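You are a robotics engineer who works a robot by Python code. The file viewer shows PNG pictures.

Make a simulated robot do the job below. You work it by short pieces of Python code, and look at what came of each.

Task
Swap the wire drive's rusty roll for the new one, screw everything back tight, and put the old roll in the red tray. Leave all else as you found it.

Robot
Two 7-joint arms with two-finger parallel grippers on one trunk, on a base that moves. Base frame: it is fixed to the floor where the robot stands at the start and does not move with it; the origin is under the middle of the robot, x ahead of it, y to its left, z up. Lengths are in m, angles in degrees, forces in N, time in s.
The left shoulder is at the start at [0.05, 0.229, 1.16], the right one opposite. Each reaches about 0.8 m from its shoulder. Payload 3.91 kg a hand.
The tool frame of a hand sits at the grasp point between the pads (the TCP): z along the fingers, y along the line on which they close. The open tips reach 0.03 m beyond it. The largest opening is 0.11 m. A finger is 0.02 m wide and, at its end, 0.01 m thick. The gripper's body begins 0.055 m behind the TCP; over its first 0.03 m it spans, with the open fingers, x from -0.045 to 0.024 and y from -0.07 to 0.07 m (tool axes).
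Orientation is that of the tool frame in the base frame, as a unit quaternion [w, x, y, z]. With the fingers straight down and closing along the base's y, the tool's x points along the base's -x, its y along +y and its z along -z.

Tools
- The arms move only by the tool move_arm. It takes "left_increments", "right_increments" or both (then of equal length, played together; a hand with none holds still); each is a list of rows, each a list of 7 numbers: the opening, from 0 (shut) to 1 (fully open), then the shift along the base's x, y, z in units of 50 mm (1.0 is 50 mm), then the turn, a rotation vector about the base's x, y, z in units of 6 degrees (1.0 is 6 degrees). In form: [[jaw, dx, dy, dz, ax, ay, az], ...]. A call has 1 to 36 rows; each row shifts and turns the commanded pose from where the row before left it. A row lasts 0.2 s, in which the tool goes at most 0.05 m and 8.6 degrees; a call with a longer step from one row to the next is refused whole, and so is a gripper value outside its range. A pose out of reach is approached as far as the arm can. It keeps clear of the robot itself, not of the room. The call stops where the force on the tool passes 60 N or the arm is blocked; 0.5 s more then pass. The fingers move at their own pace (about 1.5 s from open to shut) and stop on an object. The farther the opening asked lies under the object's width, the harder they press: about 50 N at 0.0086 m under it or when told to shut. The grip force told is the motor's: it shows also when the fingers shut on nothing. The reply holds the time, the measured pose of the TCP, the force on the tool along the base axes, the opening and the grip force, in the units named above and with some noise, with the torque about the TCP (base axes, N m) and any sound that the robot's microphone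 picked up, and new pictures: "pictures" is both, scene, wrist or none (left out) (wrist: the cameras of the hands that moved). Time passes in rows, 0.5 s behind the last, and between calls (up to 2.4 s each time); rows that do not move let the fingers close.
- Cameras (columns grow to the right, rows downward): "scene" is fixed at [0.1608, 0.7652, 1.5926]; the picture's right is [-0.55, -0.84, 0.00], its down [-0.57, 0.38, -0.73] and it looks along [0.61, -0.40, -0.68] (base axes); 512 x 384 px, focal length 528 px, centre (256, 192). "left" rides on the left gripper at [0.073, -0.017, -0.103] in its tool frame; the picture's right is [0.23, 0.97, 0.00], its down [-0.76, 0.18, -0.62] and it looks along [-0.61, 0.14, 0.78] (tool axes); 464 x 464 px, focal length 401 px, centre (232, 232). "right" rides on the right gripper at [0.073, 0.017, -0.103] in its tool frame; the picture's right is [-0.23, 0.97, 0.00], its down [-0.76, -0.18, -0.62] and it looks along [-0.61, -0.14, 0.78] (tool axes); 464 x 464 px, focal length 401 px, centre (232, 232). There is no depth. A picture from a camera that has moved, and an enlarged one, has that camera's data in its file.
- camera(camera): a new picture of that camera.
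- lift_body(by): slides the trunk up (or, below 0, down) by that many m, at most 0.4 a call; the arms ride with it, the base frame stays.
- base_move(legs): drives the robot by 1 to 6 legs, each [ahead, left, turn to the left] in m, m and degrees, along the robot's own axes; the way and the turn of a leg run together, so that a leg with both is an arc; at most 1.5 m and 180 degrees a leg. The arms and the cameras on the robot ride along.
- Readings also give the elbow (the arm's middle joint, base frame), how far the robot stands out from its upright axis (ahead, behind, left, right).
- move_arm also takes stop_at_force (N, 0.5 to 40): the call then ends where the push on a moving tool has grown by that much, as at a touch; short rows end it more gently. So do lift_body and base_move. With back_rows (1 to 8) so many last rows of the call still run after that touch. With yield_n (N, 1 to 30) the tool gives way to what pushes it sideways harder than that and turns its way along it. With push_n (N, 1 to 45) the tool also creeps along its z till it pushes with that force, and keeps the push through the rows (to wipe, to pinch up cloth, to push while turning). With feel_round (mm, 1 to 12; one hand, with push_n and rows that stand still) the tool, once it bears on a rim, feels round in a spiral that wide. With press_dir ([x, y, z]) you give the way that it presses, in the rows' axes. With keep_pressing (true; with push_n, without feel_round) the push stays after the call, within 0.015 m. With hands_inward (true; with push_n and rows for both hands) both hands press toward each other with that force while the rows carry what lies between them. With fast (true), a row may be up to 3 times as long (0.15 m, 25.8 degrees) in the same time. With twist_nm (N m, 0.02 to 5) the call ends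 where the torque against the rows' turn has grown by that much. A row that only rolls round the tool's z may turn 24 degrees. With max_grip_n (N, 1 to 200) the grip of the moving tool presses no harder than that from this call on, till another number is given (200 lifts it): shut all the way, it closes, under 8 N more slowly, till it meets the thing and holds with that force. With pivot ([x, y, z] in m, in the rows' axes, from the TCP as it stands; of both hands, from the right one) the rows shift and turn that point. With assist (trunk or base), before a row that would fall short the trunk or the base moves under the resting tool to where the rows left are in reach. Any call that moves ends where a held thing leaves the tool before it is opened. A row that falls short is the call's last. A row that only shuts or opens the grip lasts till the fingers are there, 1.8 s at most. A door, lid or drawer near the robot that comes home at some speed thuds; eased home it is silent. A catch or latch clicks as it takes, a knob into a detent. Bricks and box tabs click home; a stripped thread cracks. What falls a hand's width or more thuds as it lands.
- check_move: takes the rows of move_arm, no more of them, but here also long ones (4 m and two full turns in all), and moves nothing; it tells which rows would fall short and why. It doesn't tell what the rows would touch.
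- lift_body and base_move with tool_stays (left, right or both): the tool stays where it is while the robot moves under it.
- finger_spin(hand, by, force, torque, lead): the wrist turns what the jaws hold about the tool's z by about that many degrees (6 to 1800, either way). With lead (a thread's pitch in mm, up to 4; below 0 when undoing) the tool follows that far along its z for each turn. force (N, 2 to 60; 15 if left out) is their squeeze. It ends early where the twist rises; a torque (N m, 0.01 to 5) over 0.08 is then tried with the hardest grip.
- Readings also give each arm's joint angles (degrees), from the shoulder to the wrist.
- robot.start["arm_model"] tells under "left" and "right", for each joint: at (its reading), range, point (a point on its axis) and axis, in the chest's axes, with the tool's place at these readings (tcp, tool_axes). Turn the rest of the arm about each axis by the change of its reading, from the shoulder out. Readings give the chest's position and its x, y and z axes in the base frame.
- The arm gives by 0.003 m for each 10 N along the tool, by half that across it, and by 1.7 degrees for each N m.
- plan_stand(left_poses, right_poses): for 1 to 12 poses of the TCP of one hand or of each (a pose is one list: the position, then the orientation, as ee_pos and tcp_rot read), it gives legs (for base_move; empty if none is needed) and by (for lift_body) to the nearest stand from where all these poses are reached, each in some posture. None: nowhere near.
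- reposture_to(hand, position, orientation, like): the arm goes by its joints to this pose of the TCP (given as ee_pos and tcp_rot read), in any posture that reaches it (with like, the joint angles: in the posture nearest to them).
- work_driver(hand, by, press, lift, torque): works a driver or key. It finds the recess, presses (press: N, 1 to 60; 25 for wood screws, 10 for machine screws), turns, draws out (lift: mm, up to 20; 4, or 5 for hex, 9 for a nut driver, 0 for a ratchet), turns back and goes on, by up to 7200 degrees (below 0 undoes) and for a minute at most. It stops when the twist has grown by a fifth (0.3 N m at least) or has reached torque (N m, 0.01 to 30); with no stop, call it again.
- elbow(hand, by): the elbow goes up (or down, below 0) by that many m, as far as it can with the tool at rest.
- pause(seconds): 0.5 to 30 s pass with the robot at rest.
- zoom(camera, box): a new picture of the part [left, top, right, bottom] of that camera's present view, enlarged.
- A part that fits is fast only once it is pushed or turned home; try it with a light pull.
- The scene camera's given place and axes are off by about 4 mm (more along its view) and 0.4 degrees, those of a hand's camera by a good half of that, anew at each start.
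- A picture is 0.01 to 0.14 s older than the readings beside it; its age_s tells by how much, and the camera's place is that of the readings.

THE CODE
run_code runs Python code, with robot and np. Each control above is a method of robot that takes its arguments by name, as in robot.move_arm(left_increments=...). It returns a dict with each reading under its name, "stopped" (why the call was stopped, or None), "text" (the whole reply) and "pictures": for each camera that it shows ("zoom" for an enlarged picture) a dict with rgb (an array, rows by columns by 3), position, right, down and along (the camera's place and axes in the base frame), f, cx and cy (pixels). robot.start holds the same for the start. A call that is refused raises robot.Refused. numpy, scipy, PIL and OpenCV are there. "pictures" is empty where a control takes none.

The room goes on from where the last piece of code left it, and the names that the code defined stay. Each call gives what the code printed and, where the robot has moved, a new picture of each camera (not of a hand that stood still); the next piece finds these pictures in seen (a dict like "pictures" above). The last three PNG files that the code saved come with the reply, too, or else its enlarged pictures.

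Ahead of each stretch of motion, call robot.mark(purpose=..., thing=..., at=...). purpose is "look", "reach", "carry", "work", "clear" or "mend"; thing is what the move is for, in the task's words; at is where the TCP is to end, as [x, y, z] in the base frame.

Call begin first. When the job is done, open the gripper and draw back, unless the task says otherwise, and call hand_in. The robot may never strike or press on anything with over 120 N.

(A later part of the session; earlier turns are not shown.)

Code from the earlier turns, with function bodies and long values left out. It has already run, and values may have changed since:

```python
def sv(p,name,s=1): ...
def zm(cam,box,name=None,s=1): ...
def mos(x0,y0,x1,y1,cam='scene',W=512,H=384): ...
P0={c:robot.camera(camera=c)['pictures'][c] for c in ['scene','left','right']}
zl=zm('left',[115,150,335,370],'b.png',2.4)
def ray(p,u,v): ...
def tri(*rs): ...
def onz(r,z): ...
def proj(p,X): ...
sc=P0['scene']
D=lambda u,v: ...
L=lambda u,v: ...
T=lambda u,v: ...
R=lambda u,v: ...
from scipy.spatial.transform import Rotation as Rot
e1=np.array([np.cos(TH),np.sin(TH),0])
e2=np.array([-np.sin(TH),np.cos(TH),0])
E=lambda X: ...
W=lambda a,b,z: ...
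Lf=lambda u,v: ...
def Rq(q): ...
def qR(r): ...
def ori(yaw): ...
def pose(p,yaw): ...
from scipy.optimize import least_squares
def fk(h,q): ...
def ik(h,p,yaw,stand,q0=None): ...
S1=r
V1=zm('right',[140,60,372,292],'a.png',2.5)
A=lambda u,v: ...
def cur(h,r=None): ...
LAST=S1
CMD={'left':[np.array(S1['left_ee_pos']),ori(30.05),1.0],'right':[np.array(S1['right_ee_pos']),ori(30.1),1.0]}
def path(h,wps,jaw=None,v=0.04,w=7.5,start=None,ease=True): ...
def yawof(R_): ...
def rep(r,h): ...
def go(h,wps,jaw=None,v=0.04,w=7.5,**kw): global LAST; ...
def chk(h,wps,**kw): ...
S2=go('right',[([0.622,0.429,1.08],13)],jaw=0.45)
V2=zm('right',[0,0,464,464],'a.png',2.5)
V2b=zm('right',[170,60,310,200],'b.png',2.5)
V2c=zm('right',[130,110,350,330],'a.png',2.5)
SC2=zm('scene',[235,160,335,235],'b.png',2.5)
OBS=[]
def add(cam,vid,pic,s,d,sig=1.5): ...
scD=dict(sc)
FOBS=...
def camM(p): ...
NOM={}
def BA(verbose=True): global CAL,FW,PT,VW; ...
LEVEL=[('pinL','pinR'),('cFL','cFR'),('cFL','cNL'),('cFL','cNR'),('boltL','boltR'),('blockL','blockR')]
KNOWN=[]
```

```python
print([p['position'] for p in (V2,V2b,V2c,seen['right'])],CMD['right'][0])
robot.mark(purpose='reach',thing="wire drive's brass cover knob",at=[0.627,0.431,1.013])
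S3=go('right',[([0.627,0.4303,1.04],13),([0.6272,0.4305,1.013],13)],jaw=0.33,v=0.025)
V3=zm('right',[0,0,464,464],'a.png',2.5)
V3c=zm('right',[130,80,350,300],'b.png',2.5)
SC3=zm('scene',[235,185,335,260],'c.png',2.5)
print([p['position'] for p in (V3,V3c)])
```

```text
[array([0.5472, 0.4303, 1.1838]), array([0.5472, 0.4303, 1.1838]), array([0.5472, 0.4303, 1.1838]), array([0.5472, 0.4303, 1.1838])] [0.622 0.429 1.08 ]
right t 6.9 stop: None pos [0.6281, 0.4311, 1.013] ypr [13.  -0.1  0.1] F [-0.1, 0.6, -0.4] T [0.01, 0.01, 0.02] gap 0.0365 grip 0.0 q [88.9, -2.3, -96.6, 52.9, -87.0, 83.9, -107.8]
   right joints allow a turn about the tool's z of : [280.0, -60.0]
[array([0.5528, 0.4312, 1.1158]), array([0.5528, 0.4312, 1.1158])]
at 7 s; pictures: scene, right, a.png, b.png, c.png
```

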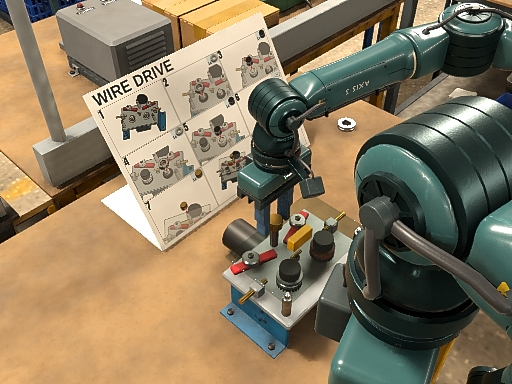

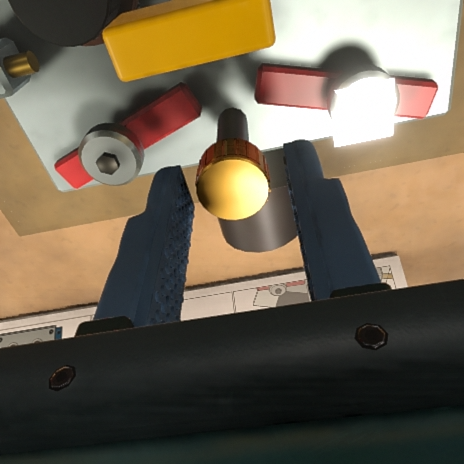

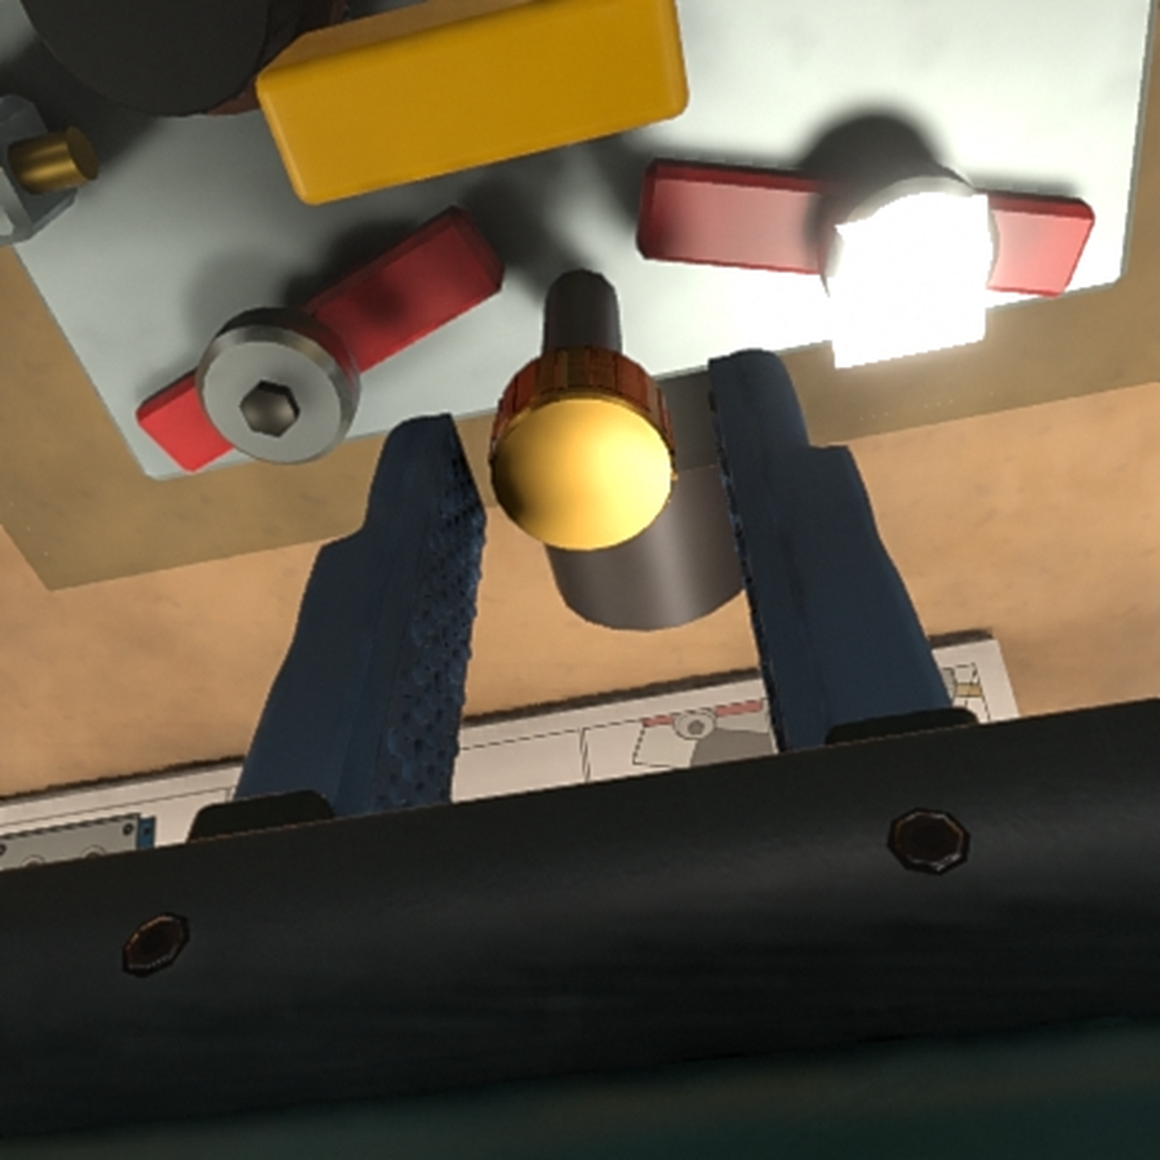

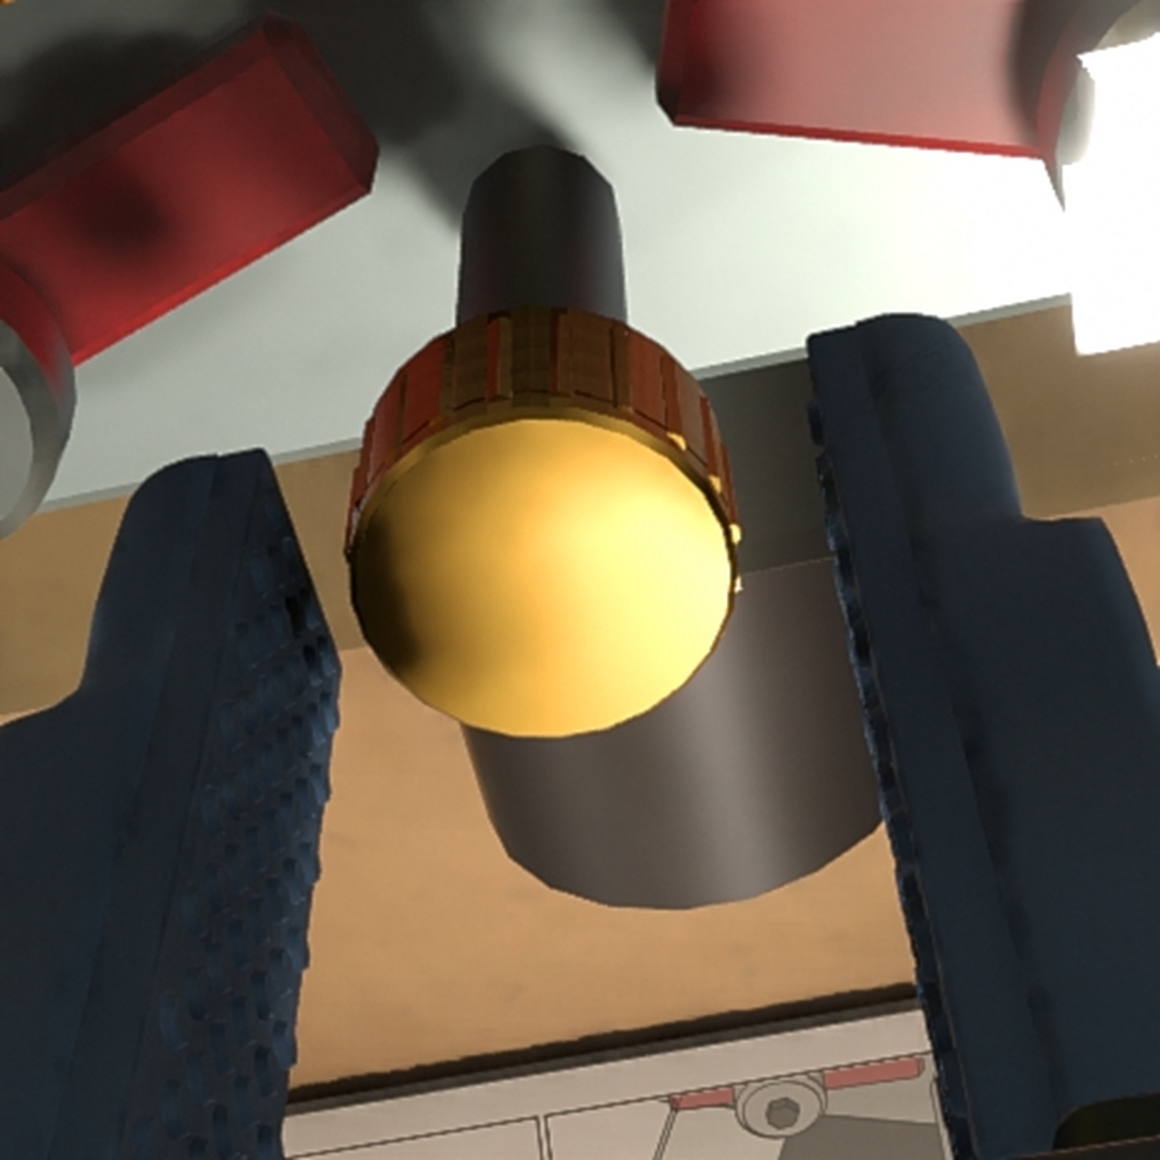

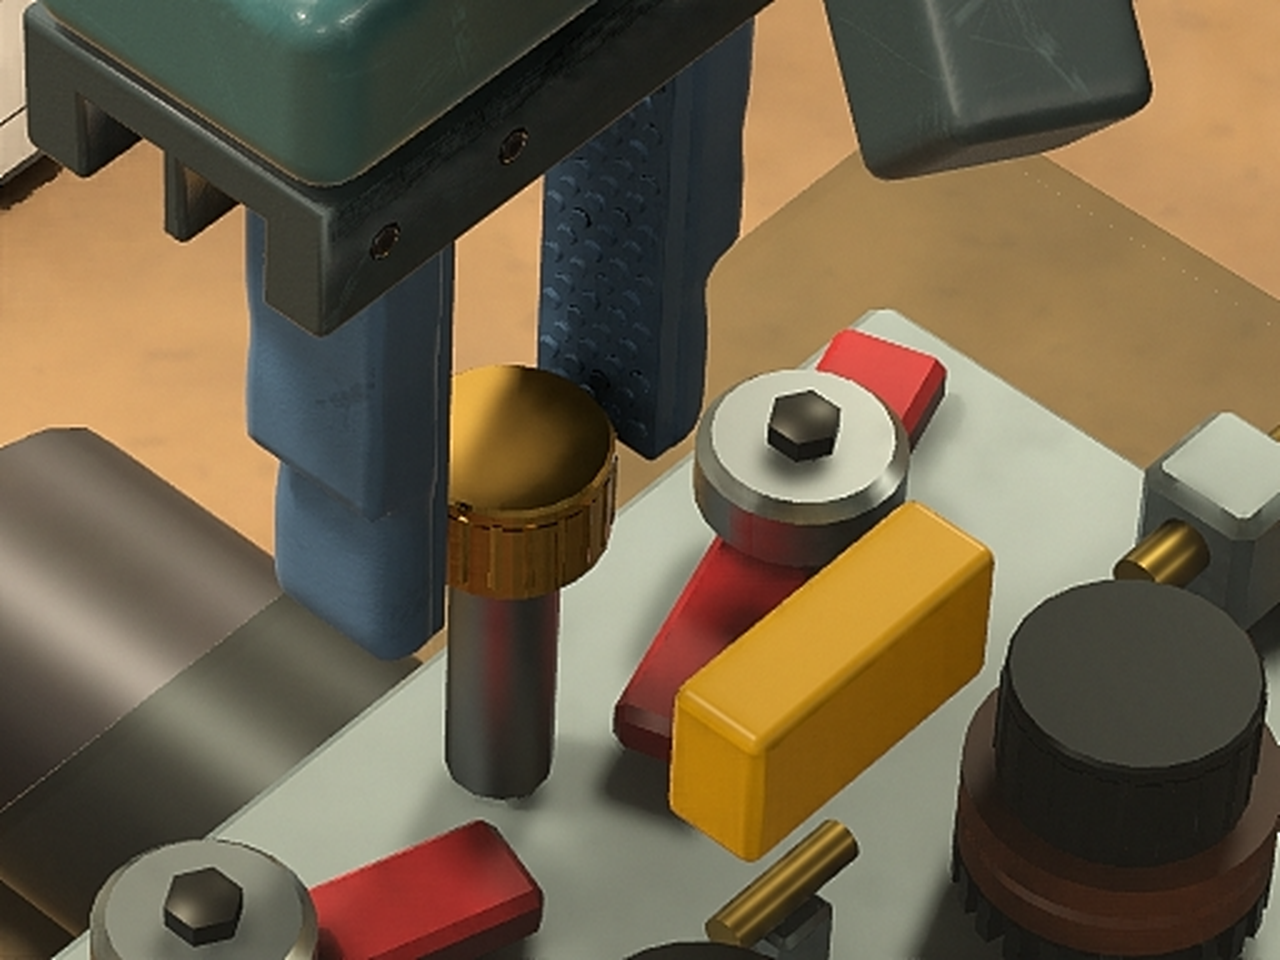

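```python
add('right','V3',V3,2.5,{'brass':(583,475),'cFR':(50,590),'boltR':(270,411),'handle':(478,104)},2)
FOBS+=[('right',V3c,S3,'right',1,-1,264/2.5,448/2.5,1),('right',V3c,S3,'right',-1,-1,343/2.5,667/2.5,1),('right',V3c,S3,'right',1,1,807/2.5,336/2.5,1),('scene',SC3,S3,'right',1,-1,651/2.5,461/2.5,1.5),('scene',SC3,S3,'right',1,1,444/2.5,628/2.5,1.5)]
t,Rr=cur('right',S3);print(Rr.inv().apply(V3['position']-t))
NOM['right']=(np.array([.0729,.017,-.1034]),NOM['right'][1]);NOM['left']=(np.array([.0729,-.017,-.1034]),NOM['left'][1])
BA()
def cpic(cam,p):
    c=CAL[cam];M=camM(p);q=dict(p);q['position']=p['position']+M.T@c[:3]
    M2=Rot.from_rotvec(c[3:]).as_matrix()@M;q['right'],q['down'],q['along']=M2;return q
def tpic(h,p):
    q=dict(p);q['position']=NOM[h][0];q['right'],q['down'],q['along']=NOM[h][1];return cpic(h,q)
def tcp_from(h,p):
    Rt=camM(p).T@NOM[h][1];Rt=Rot.from_matrix(Rt);return p['position']-Rt.apply(NOM[h][0]),yawof(Rt)
print(tcp_from('right',V3),tcp_from('right',V2),tcp_from('right',V1))
for z in (.018,.019,.020): print(onz(ray(tpic('right',V3c),543/2.5,578/2.5),z))
```

```text
[ 0.0731  0.0172 -0.1029]
cost 23.426269837151608 183
{'scene': array([-0.0079,  0.0005,  0.0004,  0.    , -0.0031, -0.0041]), 'left': array([-0.    , -0.0003, -0.0011,  0.0046, -0.002 ,  0.0028]), 'right': array([-0.0016, -0.0035, -0.0001, -0.0026,  0.0007,  0.0014])} [0.0095 0.0298 0.0009]
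{'L0': array([ 0.    ,  0.0002, -0.0001,  0.0004, -0.0001, -0.    ]), 'V1': array([-0.0002, -0.    ,  0.0001, -0.0002,  0.0004, -0.0001]), 'V2': array([ 0.0001, -0.0001,  0.0001,  0.    , -0.0002,  0.0001]), 'V3': array([ 0.0001,  0.0006, -0.0001,  0.0003, -0.0001,  0.0001])}
black [0.5688 0.3765 0.9722] [0.6381 0.2412 0.9722] [0.0008 0.0005 0.0016]
blockL [0.562  0.5072 0.9553] [0.6604 0.3701 0.9553] [0.0007 0.0006 0.0015]
blockR [0.6005 0.3327 0.9553] [0.6593 0.1914 0.9553] [0.0007 0.0006 0.0015]
boltL [0.6127 0.4848 0.9573] [0.7049 0.337  0.9573] [0.0007 0.0005 0.0014]
boltR [0.6372 0.3752 0.9573] [0.7045 0.2247 0.9573] [0.0007 0.0005 0.0014]
brass [0.6268 0.4305 0.9945] [0.7066 0.2809 0.9945] [0.0008 0.0004 0.0015]
cFL [0.6172 0.528  0.9793] [0.7189 0.3781 0.9793] [0.0007 0.0005 0.0013]
cFR [0.6595 0.3383 0.9794] [0.718  0.1838 0.9794] [0.0008 0.0006 0.0013]
cNL [0.494  0.5001 0.9793] [0.5926 0.3782 0.9793] [0.0006 0.0005 0.0013]
cNR [0.5362 0.3111 0.9793] [0.5918 0.1846 0.9793] [0.0009 0.0007 0.0013]
foot [0.4905 0.5231 0.8618] [0.5942 0.4014 0.8618] [0.0008 0.0007 0.0019]
footbolt [0.5081 0.516  0.867 ] [0.6097 0.3906 0.867 ] [0.0011 0.0008 0.0022]
handle [0.5768 0.4192 1.0007] [0.6553 0.281  1.0007] [0.0006 0.0004 0.0015]
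pinL [0.5087 0.4915 0.9816] [0.6049 0.3666 0.9816] [0.0006 0.0005 0.0014]
pinR [0.5459 0.3246 0.9815] [0.6042 0.1956 0.9815] [0.0007 0.0006 0.0014]
tubeL [0.5523 0.5433 0.9497] [0.659  0.4074 0.9497] [0.0008 0.0006 0.0016]
[('left', 'L0', 'cNL', array([0.1, 2. ]))]
[ 0.2  0.7 -0.3 -0.6 -0.1 -0.4 -0.  -0.1  0.3 -0.5  0.4 -0.5  0.3  1.8
  0.2 -0.2 -0.1  0.7  0.2 -0.3 -0.4 -0.4 -1.   0.5 -0.9  1.2 -1.2 -0.2
  0.3  0.5 -0.6 -0.1 -0.2 -0.2  1.1 -2.1  1.2 -2.6]
(array([0.6277, 0.4313, 1.0124]), array([12.9947, -0.0164,  0.1768])) (array([0.6218, 0.4296, 1.0802]), array([13.0151,  0.1435, -0.2812])) (array([0.4433, 0.3511, 1.2387]), array([30.1167, -0.0231,  0.0591]))
[ 0.0021 -0.0009  0.018 ]
[ 0.0015 -0.001   0.019 ]
[ 0.0008 -0.0011  0.02  ]
at 7 s; pictures: none, as the robot has not moved
```

```python
def rows_(h,rows,**kw):
    global LAST
    rows=[[float(x) for x in r_] for r_ in rows]
    r=robot.move_arm(**{h+'_increments':rows},**kw);LAST=r
    p,R_,j=CMD[h]
    for q in rows: p=p+np.array(q[1:4])*.05;R_=Rot.from_rotvec(np.radians(np.array(q[4:])*6))*R_;j=q[0]
    CMD[h]=[p,R_,j]
    if r['stopped'] or 'push_n' in kw or 'yield_n' in kw: CMD[h]=[*cur(h,r),j]
    rep(r,h);return r
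def row(j,d=(0,0,0),yaw=0): return [j]+list(np.array(d)/.05)+[0,0,yaw/6]
robot.mark(purpose='work',thing="wire drive's brass cover knob",at=[0.6265,0.4303,1.013])
r=rows_('right',[row(0.25,-0.001*e1-0.0008*e2),row(0),row(0),row(0)],max_grip_n=45)
r=rows_('right',[row(0,yaw=2),row(0,yaw=2),row(0),row(0)])
print(r['text'])
```

```text
right t 8.0 stop: None pos [0.6278, 0.4298, 1.0125] ypr [12.9 -0.2  0.1] F [1.0, -1.6, -0.4] T [-0.04, -0.02, 0.02] gap 0.0244 grip 50.0 q [88.9, -2.1, -96.6, 53.4, -87.1, 84.0, -107.4]
   left_mean force : [-0.09, -0.04, 0.1]
   right_mean force : [0.63, -2.08, 0.27]
   right joints allow a turn about the tool's z of : [280.0, -60.0]
right t 8.9 stop: None pos [0.6278, 0.4299, 1.0125] ypr [16.9 -0.1  0.1] F [0.4, -0.5, 0.7] T [-0.02, 0.0, -0.08] gap 0.0244 grip 50.5 q [88.9, -2.1, -96.6, 53.5, -87.1, 84.0, -111.3]
   left_mean force : [0.33, -0.41, -0.12]
   right_mean force : [0.29, -0.14, -0.24]
   right joints allow a turn about the tool's z of : [280.0, -60.0]
time: 8.9
left_ee_pos: [0.2618, 0.6052, 1.2491]
left_tcp_rot: [0.0, -0.259, 0.966, -0.001]
left_ft_force: [0.5, -0.4, -0.4]
left_mean force: [0.33, -0.41, -0.12]
left_wrist_torque: [0.02, -0.02, 0.0]
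left_finger_gap: 0.1099
left_grasp_force: 0.1
left_joint angles: [7.5, 117.9, 14.6, 115.0, 124.9, -96.8, 28.9]
left_elbow: [-0.0366, 0.5808, 1.3923]
right_ee_pos: [0.6278, 0.4299, 1.0125]
right_tcp_rot: [0.001, -0.147, 0.989, 0.001]
right_ft_force: [0.4, -0.5, 0.7]
right_mean force: [0.29, -0.14, -0.24]
right_wrist_torque: [-0.02, 0.0, -0.08]
right_finger_gap: 0.0244
right_grasp_force: 50.5
right_joint angles: [88.9, -2.1, -96.6, 53.5, -87.1, 84.0, -111.3]
right_elbow: [0.5823, 0.1344, 1.2357]
right joints allow a turn about the tool's z of: [280.0, -60.0]
trunk travel left (down, up): [-0.461, 0.042]
robot x, y, heading: [0.1758, 0.1257, 30.2]
stands out: [0.593, 0.295, 0.574, 0.295]
chest position: [0.173, 0.1248, 1.2412]
chest axes: [[0.8652, 0.5014, 0.0], [-0.5014, 0.8652, 0.0001], [0.0, 0.0, 1.0]]
at 9 s; pictures: scene, right
```

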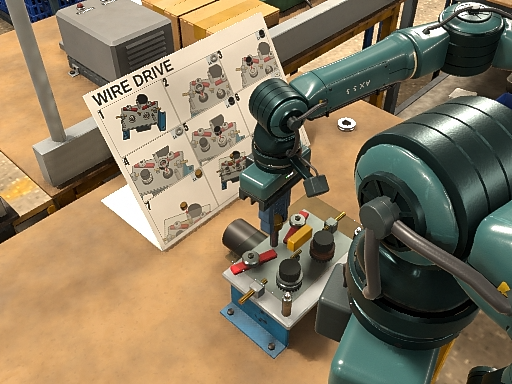

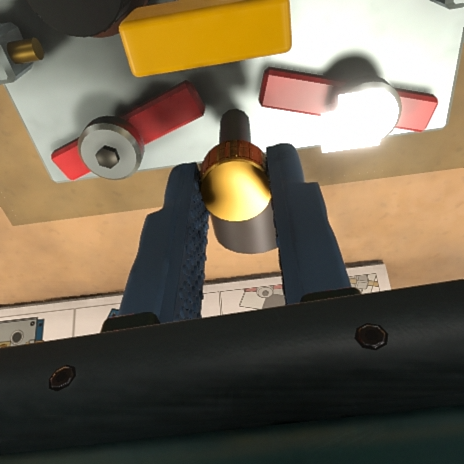

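```python
B0=zm('right',[160,110,310,260],'a.png',2)
robot.mark(purpose='work',thing="wire drive's brass cover knob",at=[0.6273,0.430,1.02])
r=robot.finger_spin(hand='right',by=-1800,force=25,torque=0.4,lead=-1.25);LAST=r
print(r['text'])
B1=zm('right',[160,110,310,260],'b.png',2)
zm('scene',[235,185,335,260],'c.png',2)
```

```text
time: 54.7
left_ee_pos: [0.2618, 0.6053, 1.2491]
left_tcp_rot: [0.0, -0.259, 0.966, -0.001]
left_ft_force: [-0.2, -0.9, 0.5]
left_wrist_torque: [-0.03, 0.01, 0.02]
left_finger_gap: 0.1099
left_grasp_force: 0.0
left_joint angles: [7.5, 117.9, 14.6, 115.0, 124.9, -96.8, 28.9]
left_elbow: [-0.0366, 0.5808, 1.3923]
right_ee_pos: [0.6262, 0.429, 1.0227]
right_tcp_rot: [0.009, -0.483, 0.876, 0.002]
right_ft_force: [0.2, 1.0, -1.9]
right_wrist_torque: [0.0, -0.01, 0.0]
right_finger_gap: 0.0247
right_grasp_force: 22.7
right_joint angles: [88.5, -1.0, -93.5, 55.7, -90.0, 85.5, -151.0]
right_elbow: [0.5876, 0.1276, 1.2324]
trunk travel left (down, up): [-0.461, 0.042]
robot x, y, heading: [0.1758, 0.1257, 30.2]
stands out: [0.59, 0.295, 0.574, 0.295]
chest position: [0.173, 0.1249, 1.2412]
chest axes: [[0.8653, 0.5013, -0.0001], [-0.5013, 0.8653, 0.0], [0.0, 0.0, 1.0]]
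fingers rolled: -1120.0
strokes: 7
stopped: it has come off its thread and is still held
at 55 s; pictures: scene, right, a.png, b.png, c.png
```

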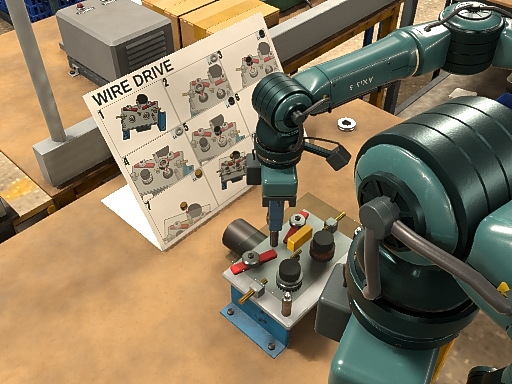

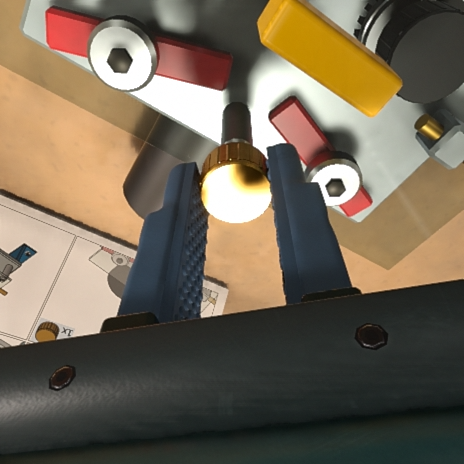

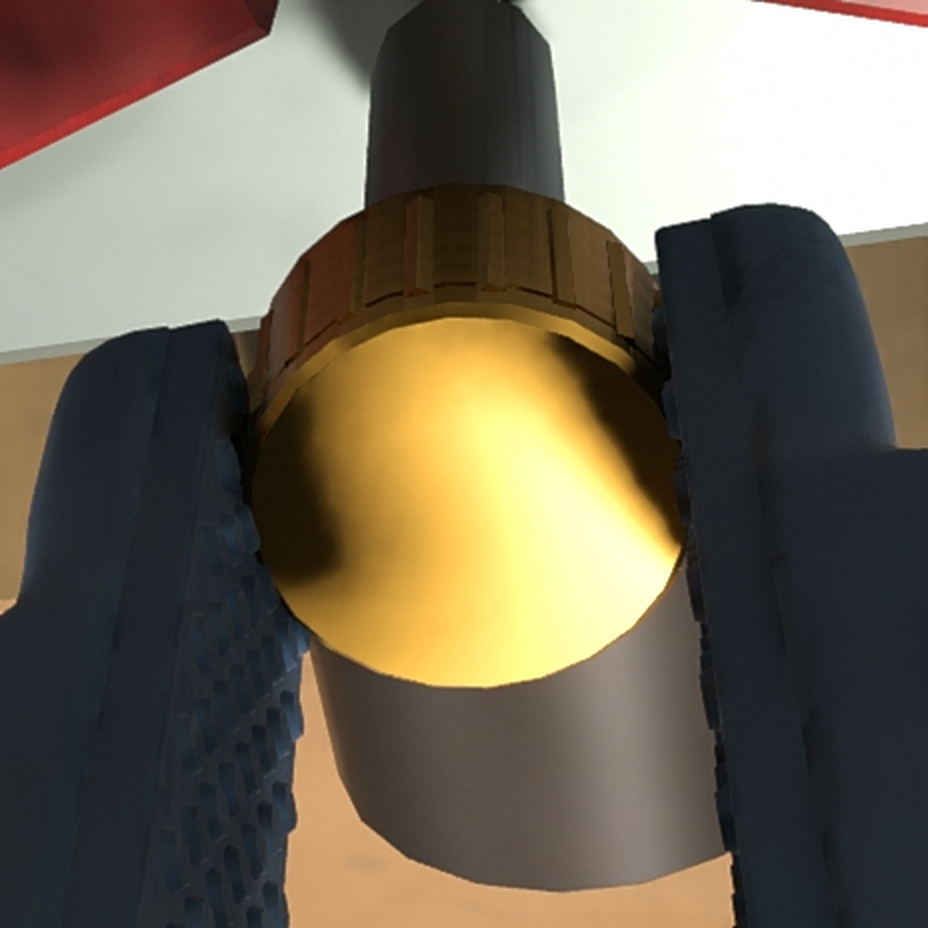

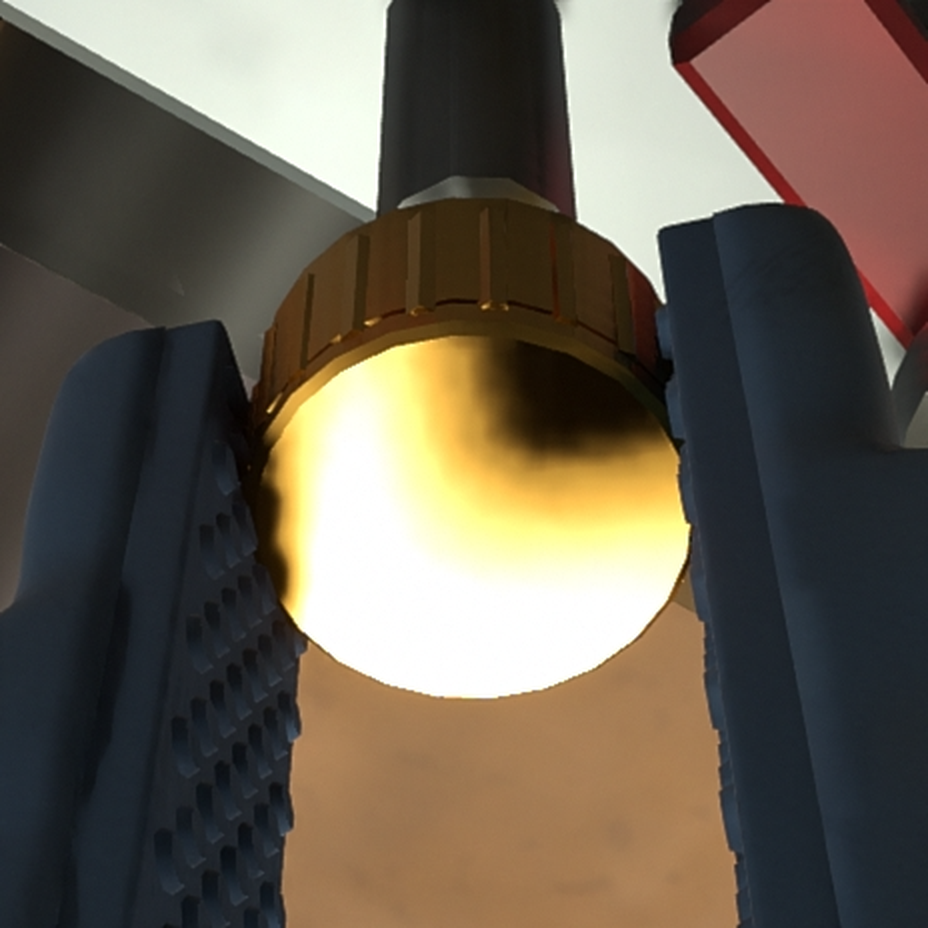

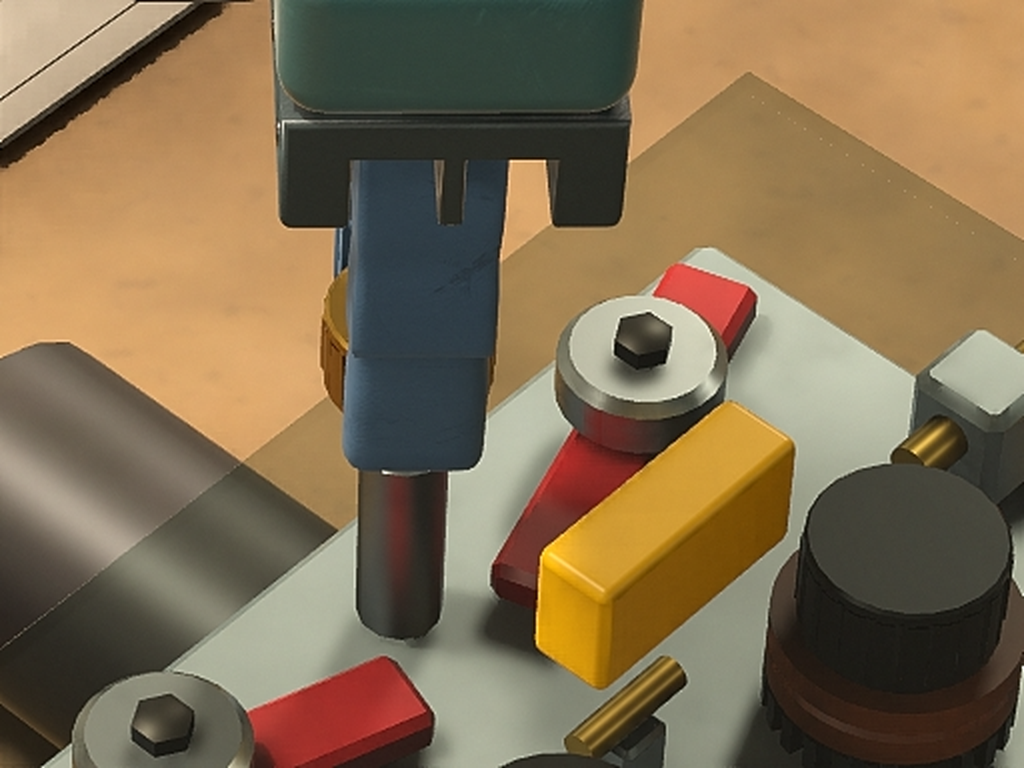

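```python
S4=r
print(tcp_from('right',B1))
CMD['right']=[*cur('right',r),0]
PB=W(0.73,0.06,0.892)
robot.mark(purpose='carry',thing="wire drive's brass cover knob",at=list(PB))
p0,R0=cur('right',r)
r=go('right',[(p0+[0,0,.02],None),(W(.71,.255,1.05),50),(W(.725,.12,1.04),22),(W(.73,.07,.99),13),(W(.73,.06,.94),13),(W(.73,.06,.902),13)],jaw=0,max_grip_n=25)
r=go('right',[(W(.73,.06,.886),13)],jaw=0,v=0.002,stop_at_force=3)
B2=zm('right',[160,110,310,260],'b.png',2)
```

```text
(array([0.6247, 0.429 , 1.0218]), array([57.8103, -0.7776,  0.6469]))
right t 57.3 stop: None pos [0.6989, 0.2173, 0.8967] ypr [13.1  0.   0.1] F [0.0, 0.2, -0.4] T [-0.01, 0.0, -0.01] gap 0.0247 grip 23.2 q [76.8, 35.5, -98.6, 84.5, -99.5, 72.9, -111.8]
   right joints allow a turn about the tool's z of : [290.0, -60.0]
right t 59.3 stop: stopped in row 8 (right hand): the force on the tool changed by as much as was asked; the commanded pose now lies on the row's line, as far along as the tool got pos [0.6972, 0.2205, 0.8918] ypr [13.1  0.   0.1] F [0.5, 0.6, 0.2] T [0.03, 0.02, 0.04] gap 0.0247 grip 23.4 q [76.4, 35.0, -98.6, 83.9, -99.8, 72.5, -111.7]
   right joints allow a turn about the tool's z of : [290.0, -60.0]
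   stopped in row 8 (right hand) : the force on the tool changed by as much as was asked; the commanded pose now lies on the row's line, as far along as the tool got
at 59 s; pictures: scene, right, b.png
```

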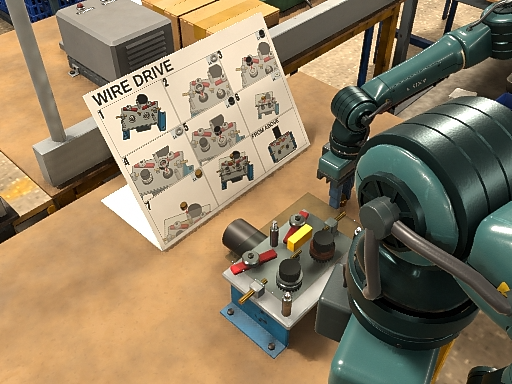

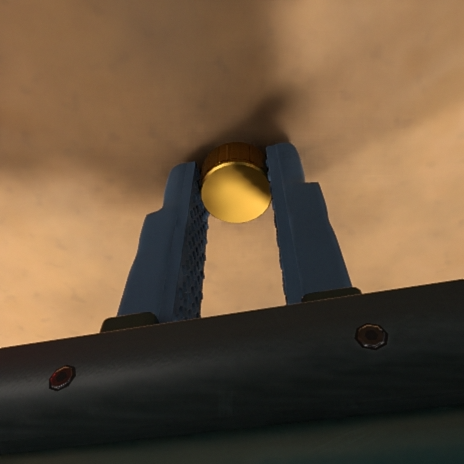

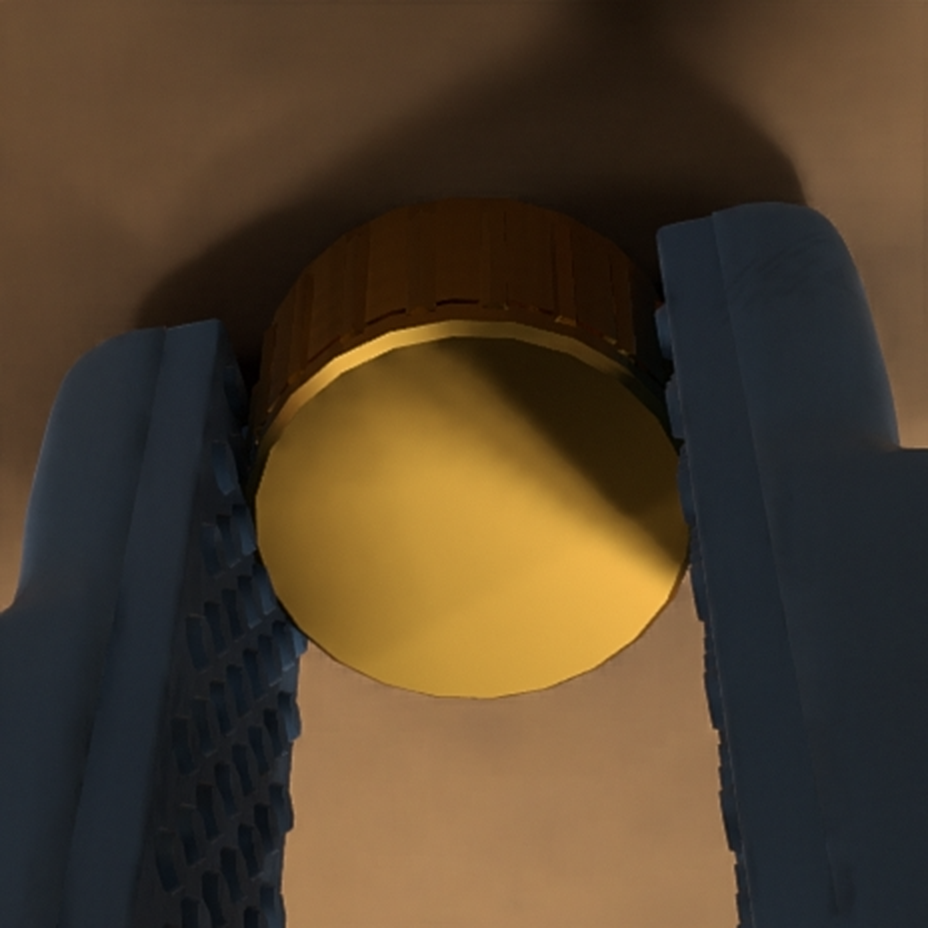

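```python
PB_set=tcp_from('right',B2);print(PB_set)
robot.mark(purpose='clear',thing="wire drive's brass cover knob",at=list(W(.70,.06,1.06)))
r=rows_('right',[row(0.40)])
B3=zm('right',[160,110,310,260],'a.png',2);print(tcp_from('right',B3))
r=go('right',[(CMD['right'][0]+[0,0,.04],13),(W(.69,.06,1.06),13)],jaw=0.45)
print(CMD['left'])
chk('left',[([0.5768,0.4192,1.08],-77),([0.5768,0.4192,1.014],-77)])
stand=(0.173,0.1249,30.1,1.2412)
qa=np.array(r['left_joint angles']);qb=ik('left',[0.5768,0.4192,1.09],-77,stand,[70,45,-90,90,90,-80,30])[0];print(qb)
Rc=Rot.from_euler('z',30.1,degrees=True).as_matrix();c0=np.array([0.173,0.1249,1.2412])
for s in np.linspace(0,1,9):
    P,Rr,pts=fk('left',qa+(qb-qa)*s);print(Rc@P+c0,(Rc@Rr)[:,2],Rc@pts[3]+c0,Rc@pts[5]+c0)
```

```text
(array([0.6965, 0.2211, 0.8918]), array([13.1938,  0.1225,  0.0024]))
right t 59.8 stop: None pos [0.6972, 0.2204, 0.8918] ypr [13.1  0.   0.1] F [-0.6, 0.3, 0.5] T [0.03, 0.0, 0.0] gap 0.0437 grip 0.1 q [76.4, 35.0, -98.6, 83.9, -99.8, 72.5, -111.7]
   left_mean force : [0.33, -0.25, 0.59]
   right_mean force : [0.18, 0.0, -0.02]
   right joints allow a turn about the tool's z of : [290.0, -60.0]
(array([0.6965, 0.2211, 0.8918]), array([13.192 ,  0.126 , -0.0027]))
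right t 61.5 stop: None pos [0.6583, 0.208, 1.0603] ypr [13.1 -0.1  0.1] F [-0.2, -0.1, 0.0] T [0.0, -0.03, -0.01] gap 0.0494 grip 0.0 q [91.5, 41.8, -90.2, 101.9, -88.8, 90.4, -102.9]
   right joints allow a turn about the tool's z of : [270.0, -70.0]
[array([0.2618, 0.6054, 1.2488]), Rotation.from_matrix(array([[-0.8656, -0.5008,  0.    ],
                            [-0.5008,  0.8656,  0.    ],
                            [-0.    ,  0.    , -1.    ]])), 1.0]
left hand would fall short: row 12, 13, 14, 15, 16, 17 (row 12: joint 1, 2 at its end (1 is at the shoulder); short by 0.015 m and 3.0 degrees; another posture of the arm reaches the last pose; with assist the robot looks for a place from which the rows are in reach)
[ 103.   19. -101.   83.  103.  -85.  -44.]
[0.2611 0.6052 1.2489] [ 0.0002 -0.001  -1.    ] [-0.0351  0.5829  1.3919] [0.261  0.6054 1.4389]
[0.2576 0.6366 1.2149] [ 0.1554 -0.1626 -0.9744] [-0.0559  0.602   1.3262] [0.228  0.6675 1.4001]
[0.2808 0.6468 1.1713] [ 0.2627 -0.3153 -0.9119] [-0.0451  0.6212  1.2617] [0.2309 0.7067 1.3446]
[0.3296 0.6334 1.1317] [ 0.2989 -0.4468 -0.8432] [-0.0052  0.6382  1.2103] [0.2729 0.7183 1.2919]
[0.3929 0.5975 1.105 ] [ 0.2623 -0.536  -0.8024] [0.0566 0.6495 1.1811] [0.343  0.6994 1.2574]
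[0.4558 0.5456 1.092 ] [ 0.1742 -0.5555 -0.8131] [0.1299 0.651  1.1786] [0.4227 0.6511 1.2465]
[0.5077 0.4896 1.0876] [ 0.0735 -0.4781 -0.8752] [0.2034 0.6389 1.2025] [0.4938 0.5804 1.2539]
[0.5464 0.4447 1.0871] [ 0.0048 -0.2893 -0.9572] [0.267  0.6108 1.2476] [0.5455 0.4996 1.269 ]
[0.5772 0.4236 1.0933] [ 0.0005  0.001  -1.    ] [0.3133 0.566  1.3049] [0.5771 0.4234 1.2833]
at 61 s; pictures: scene, right, a.png
```

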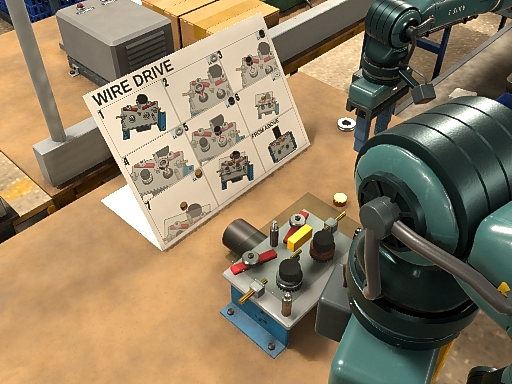

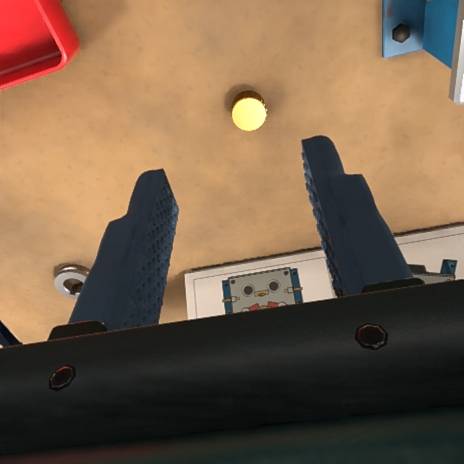

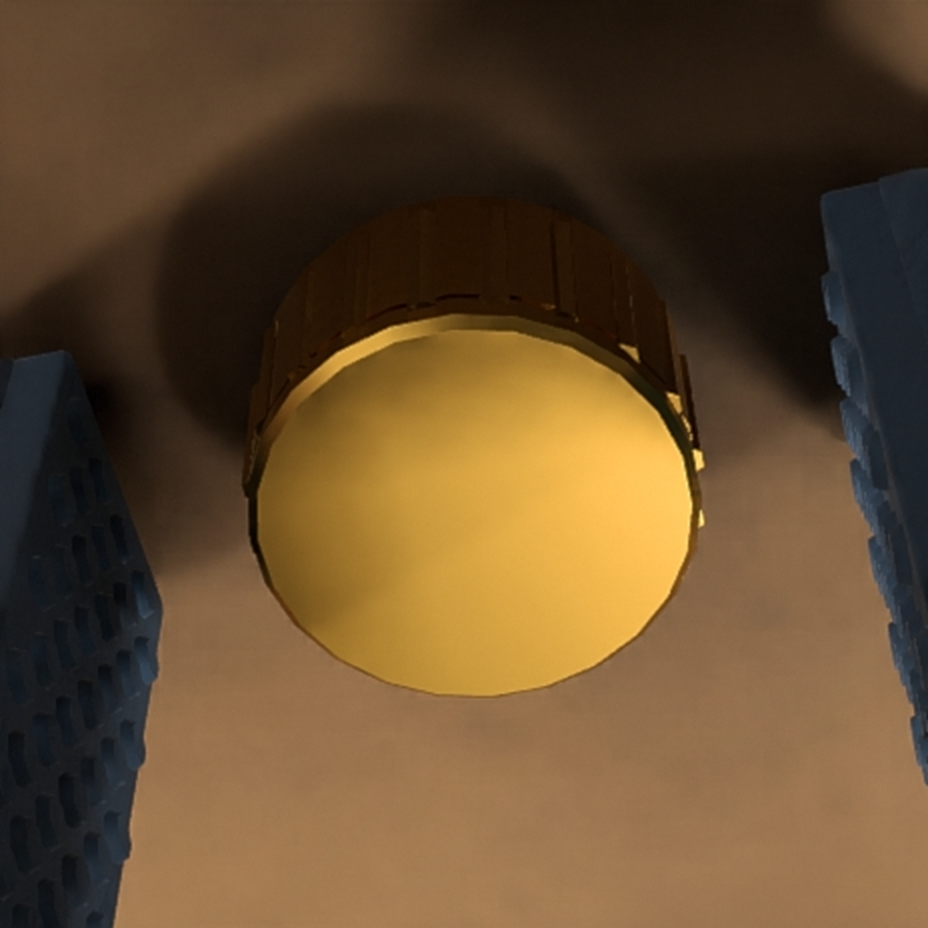

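```python
S5=LAST
REF_stud=zm('scene',[250,210,310,255],'a.png',2)
REF_cover=zm('scene',[215,185,385,325])
V5=zm('right',[0,0,464,464]);V5roll=zm('right',[35,245,115,325]);V5b=zm('right',[210,70,290,150])
robot.mark(purpose='reach',thing="wire drive's cover",at=[0.5768,0.4192,1.014])
r=robot.reposture_to(hand='left',position=[0.5768,0.4190,1.085],orientation=[float(x) for x in qR(ori(-77.2))],like=[95,21,-92,84,100,-92,-44]);LAST=r;S6=r
rep(r,'left');CMD['left']=[np.array([0.5768,0.4190,1.085]),ori(-77.2),1.0]
V6=zm('left',[0,0,464,464],'b.png',2.5);print(tcp_from('left',V6))
```

```text
left t 65.7 stop: None pos [0.5771, 0.4198, 1.0847] ypr [-77.1   0.1   0.2] F [-0.3, -0.4, -0.3] T [-0.03, 0.01, 0.01] gap 0.1099 grip 0.1 q [94.6, 19.5, -89.5, 83.6, 94.0, -92.5, -43.0]
(array([0.5755, 0.4202, 1.0839]), array([-76.9506,  -0.0043,   0.2782]))
at 66 s; pictures: scene, left, a.png, b.png
```

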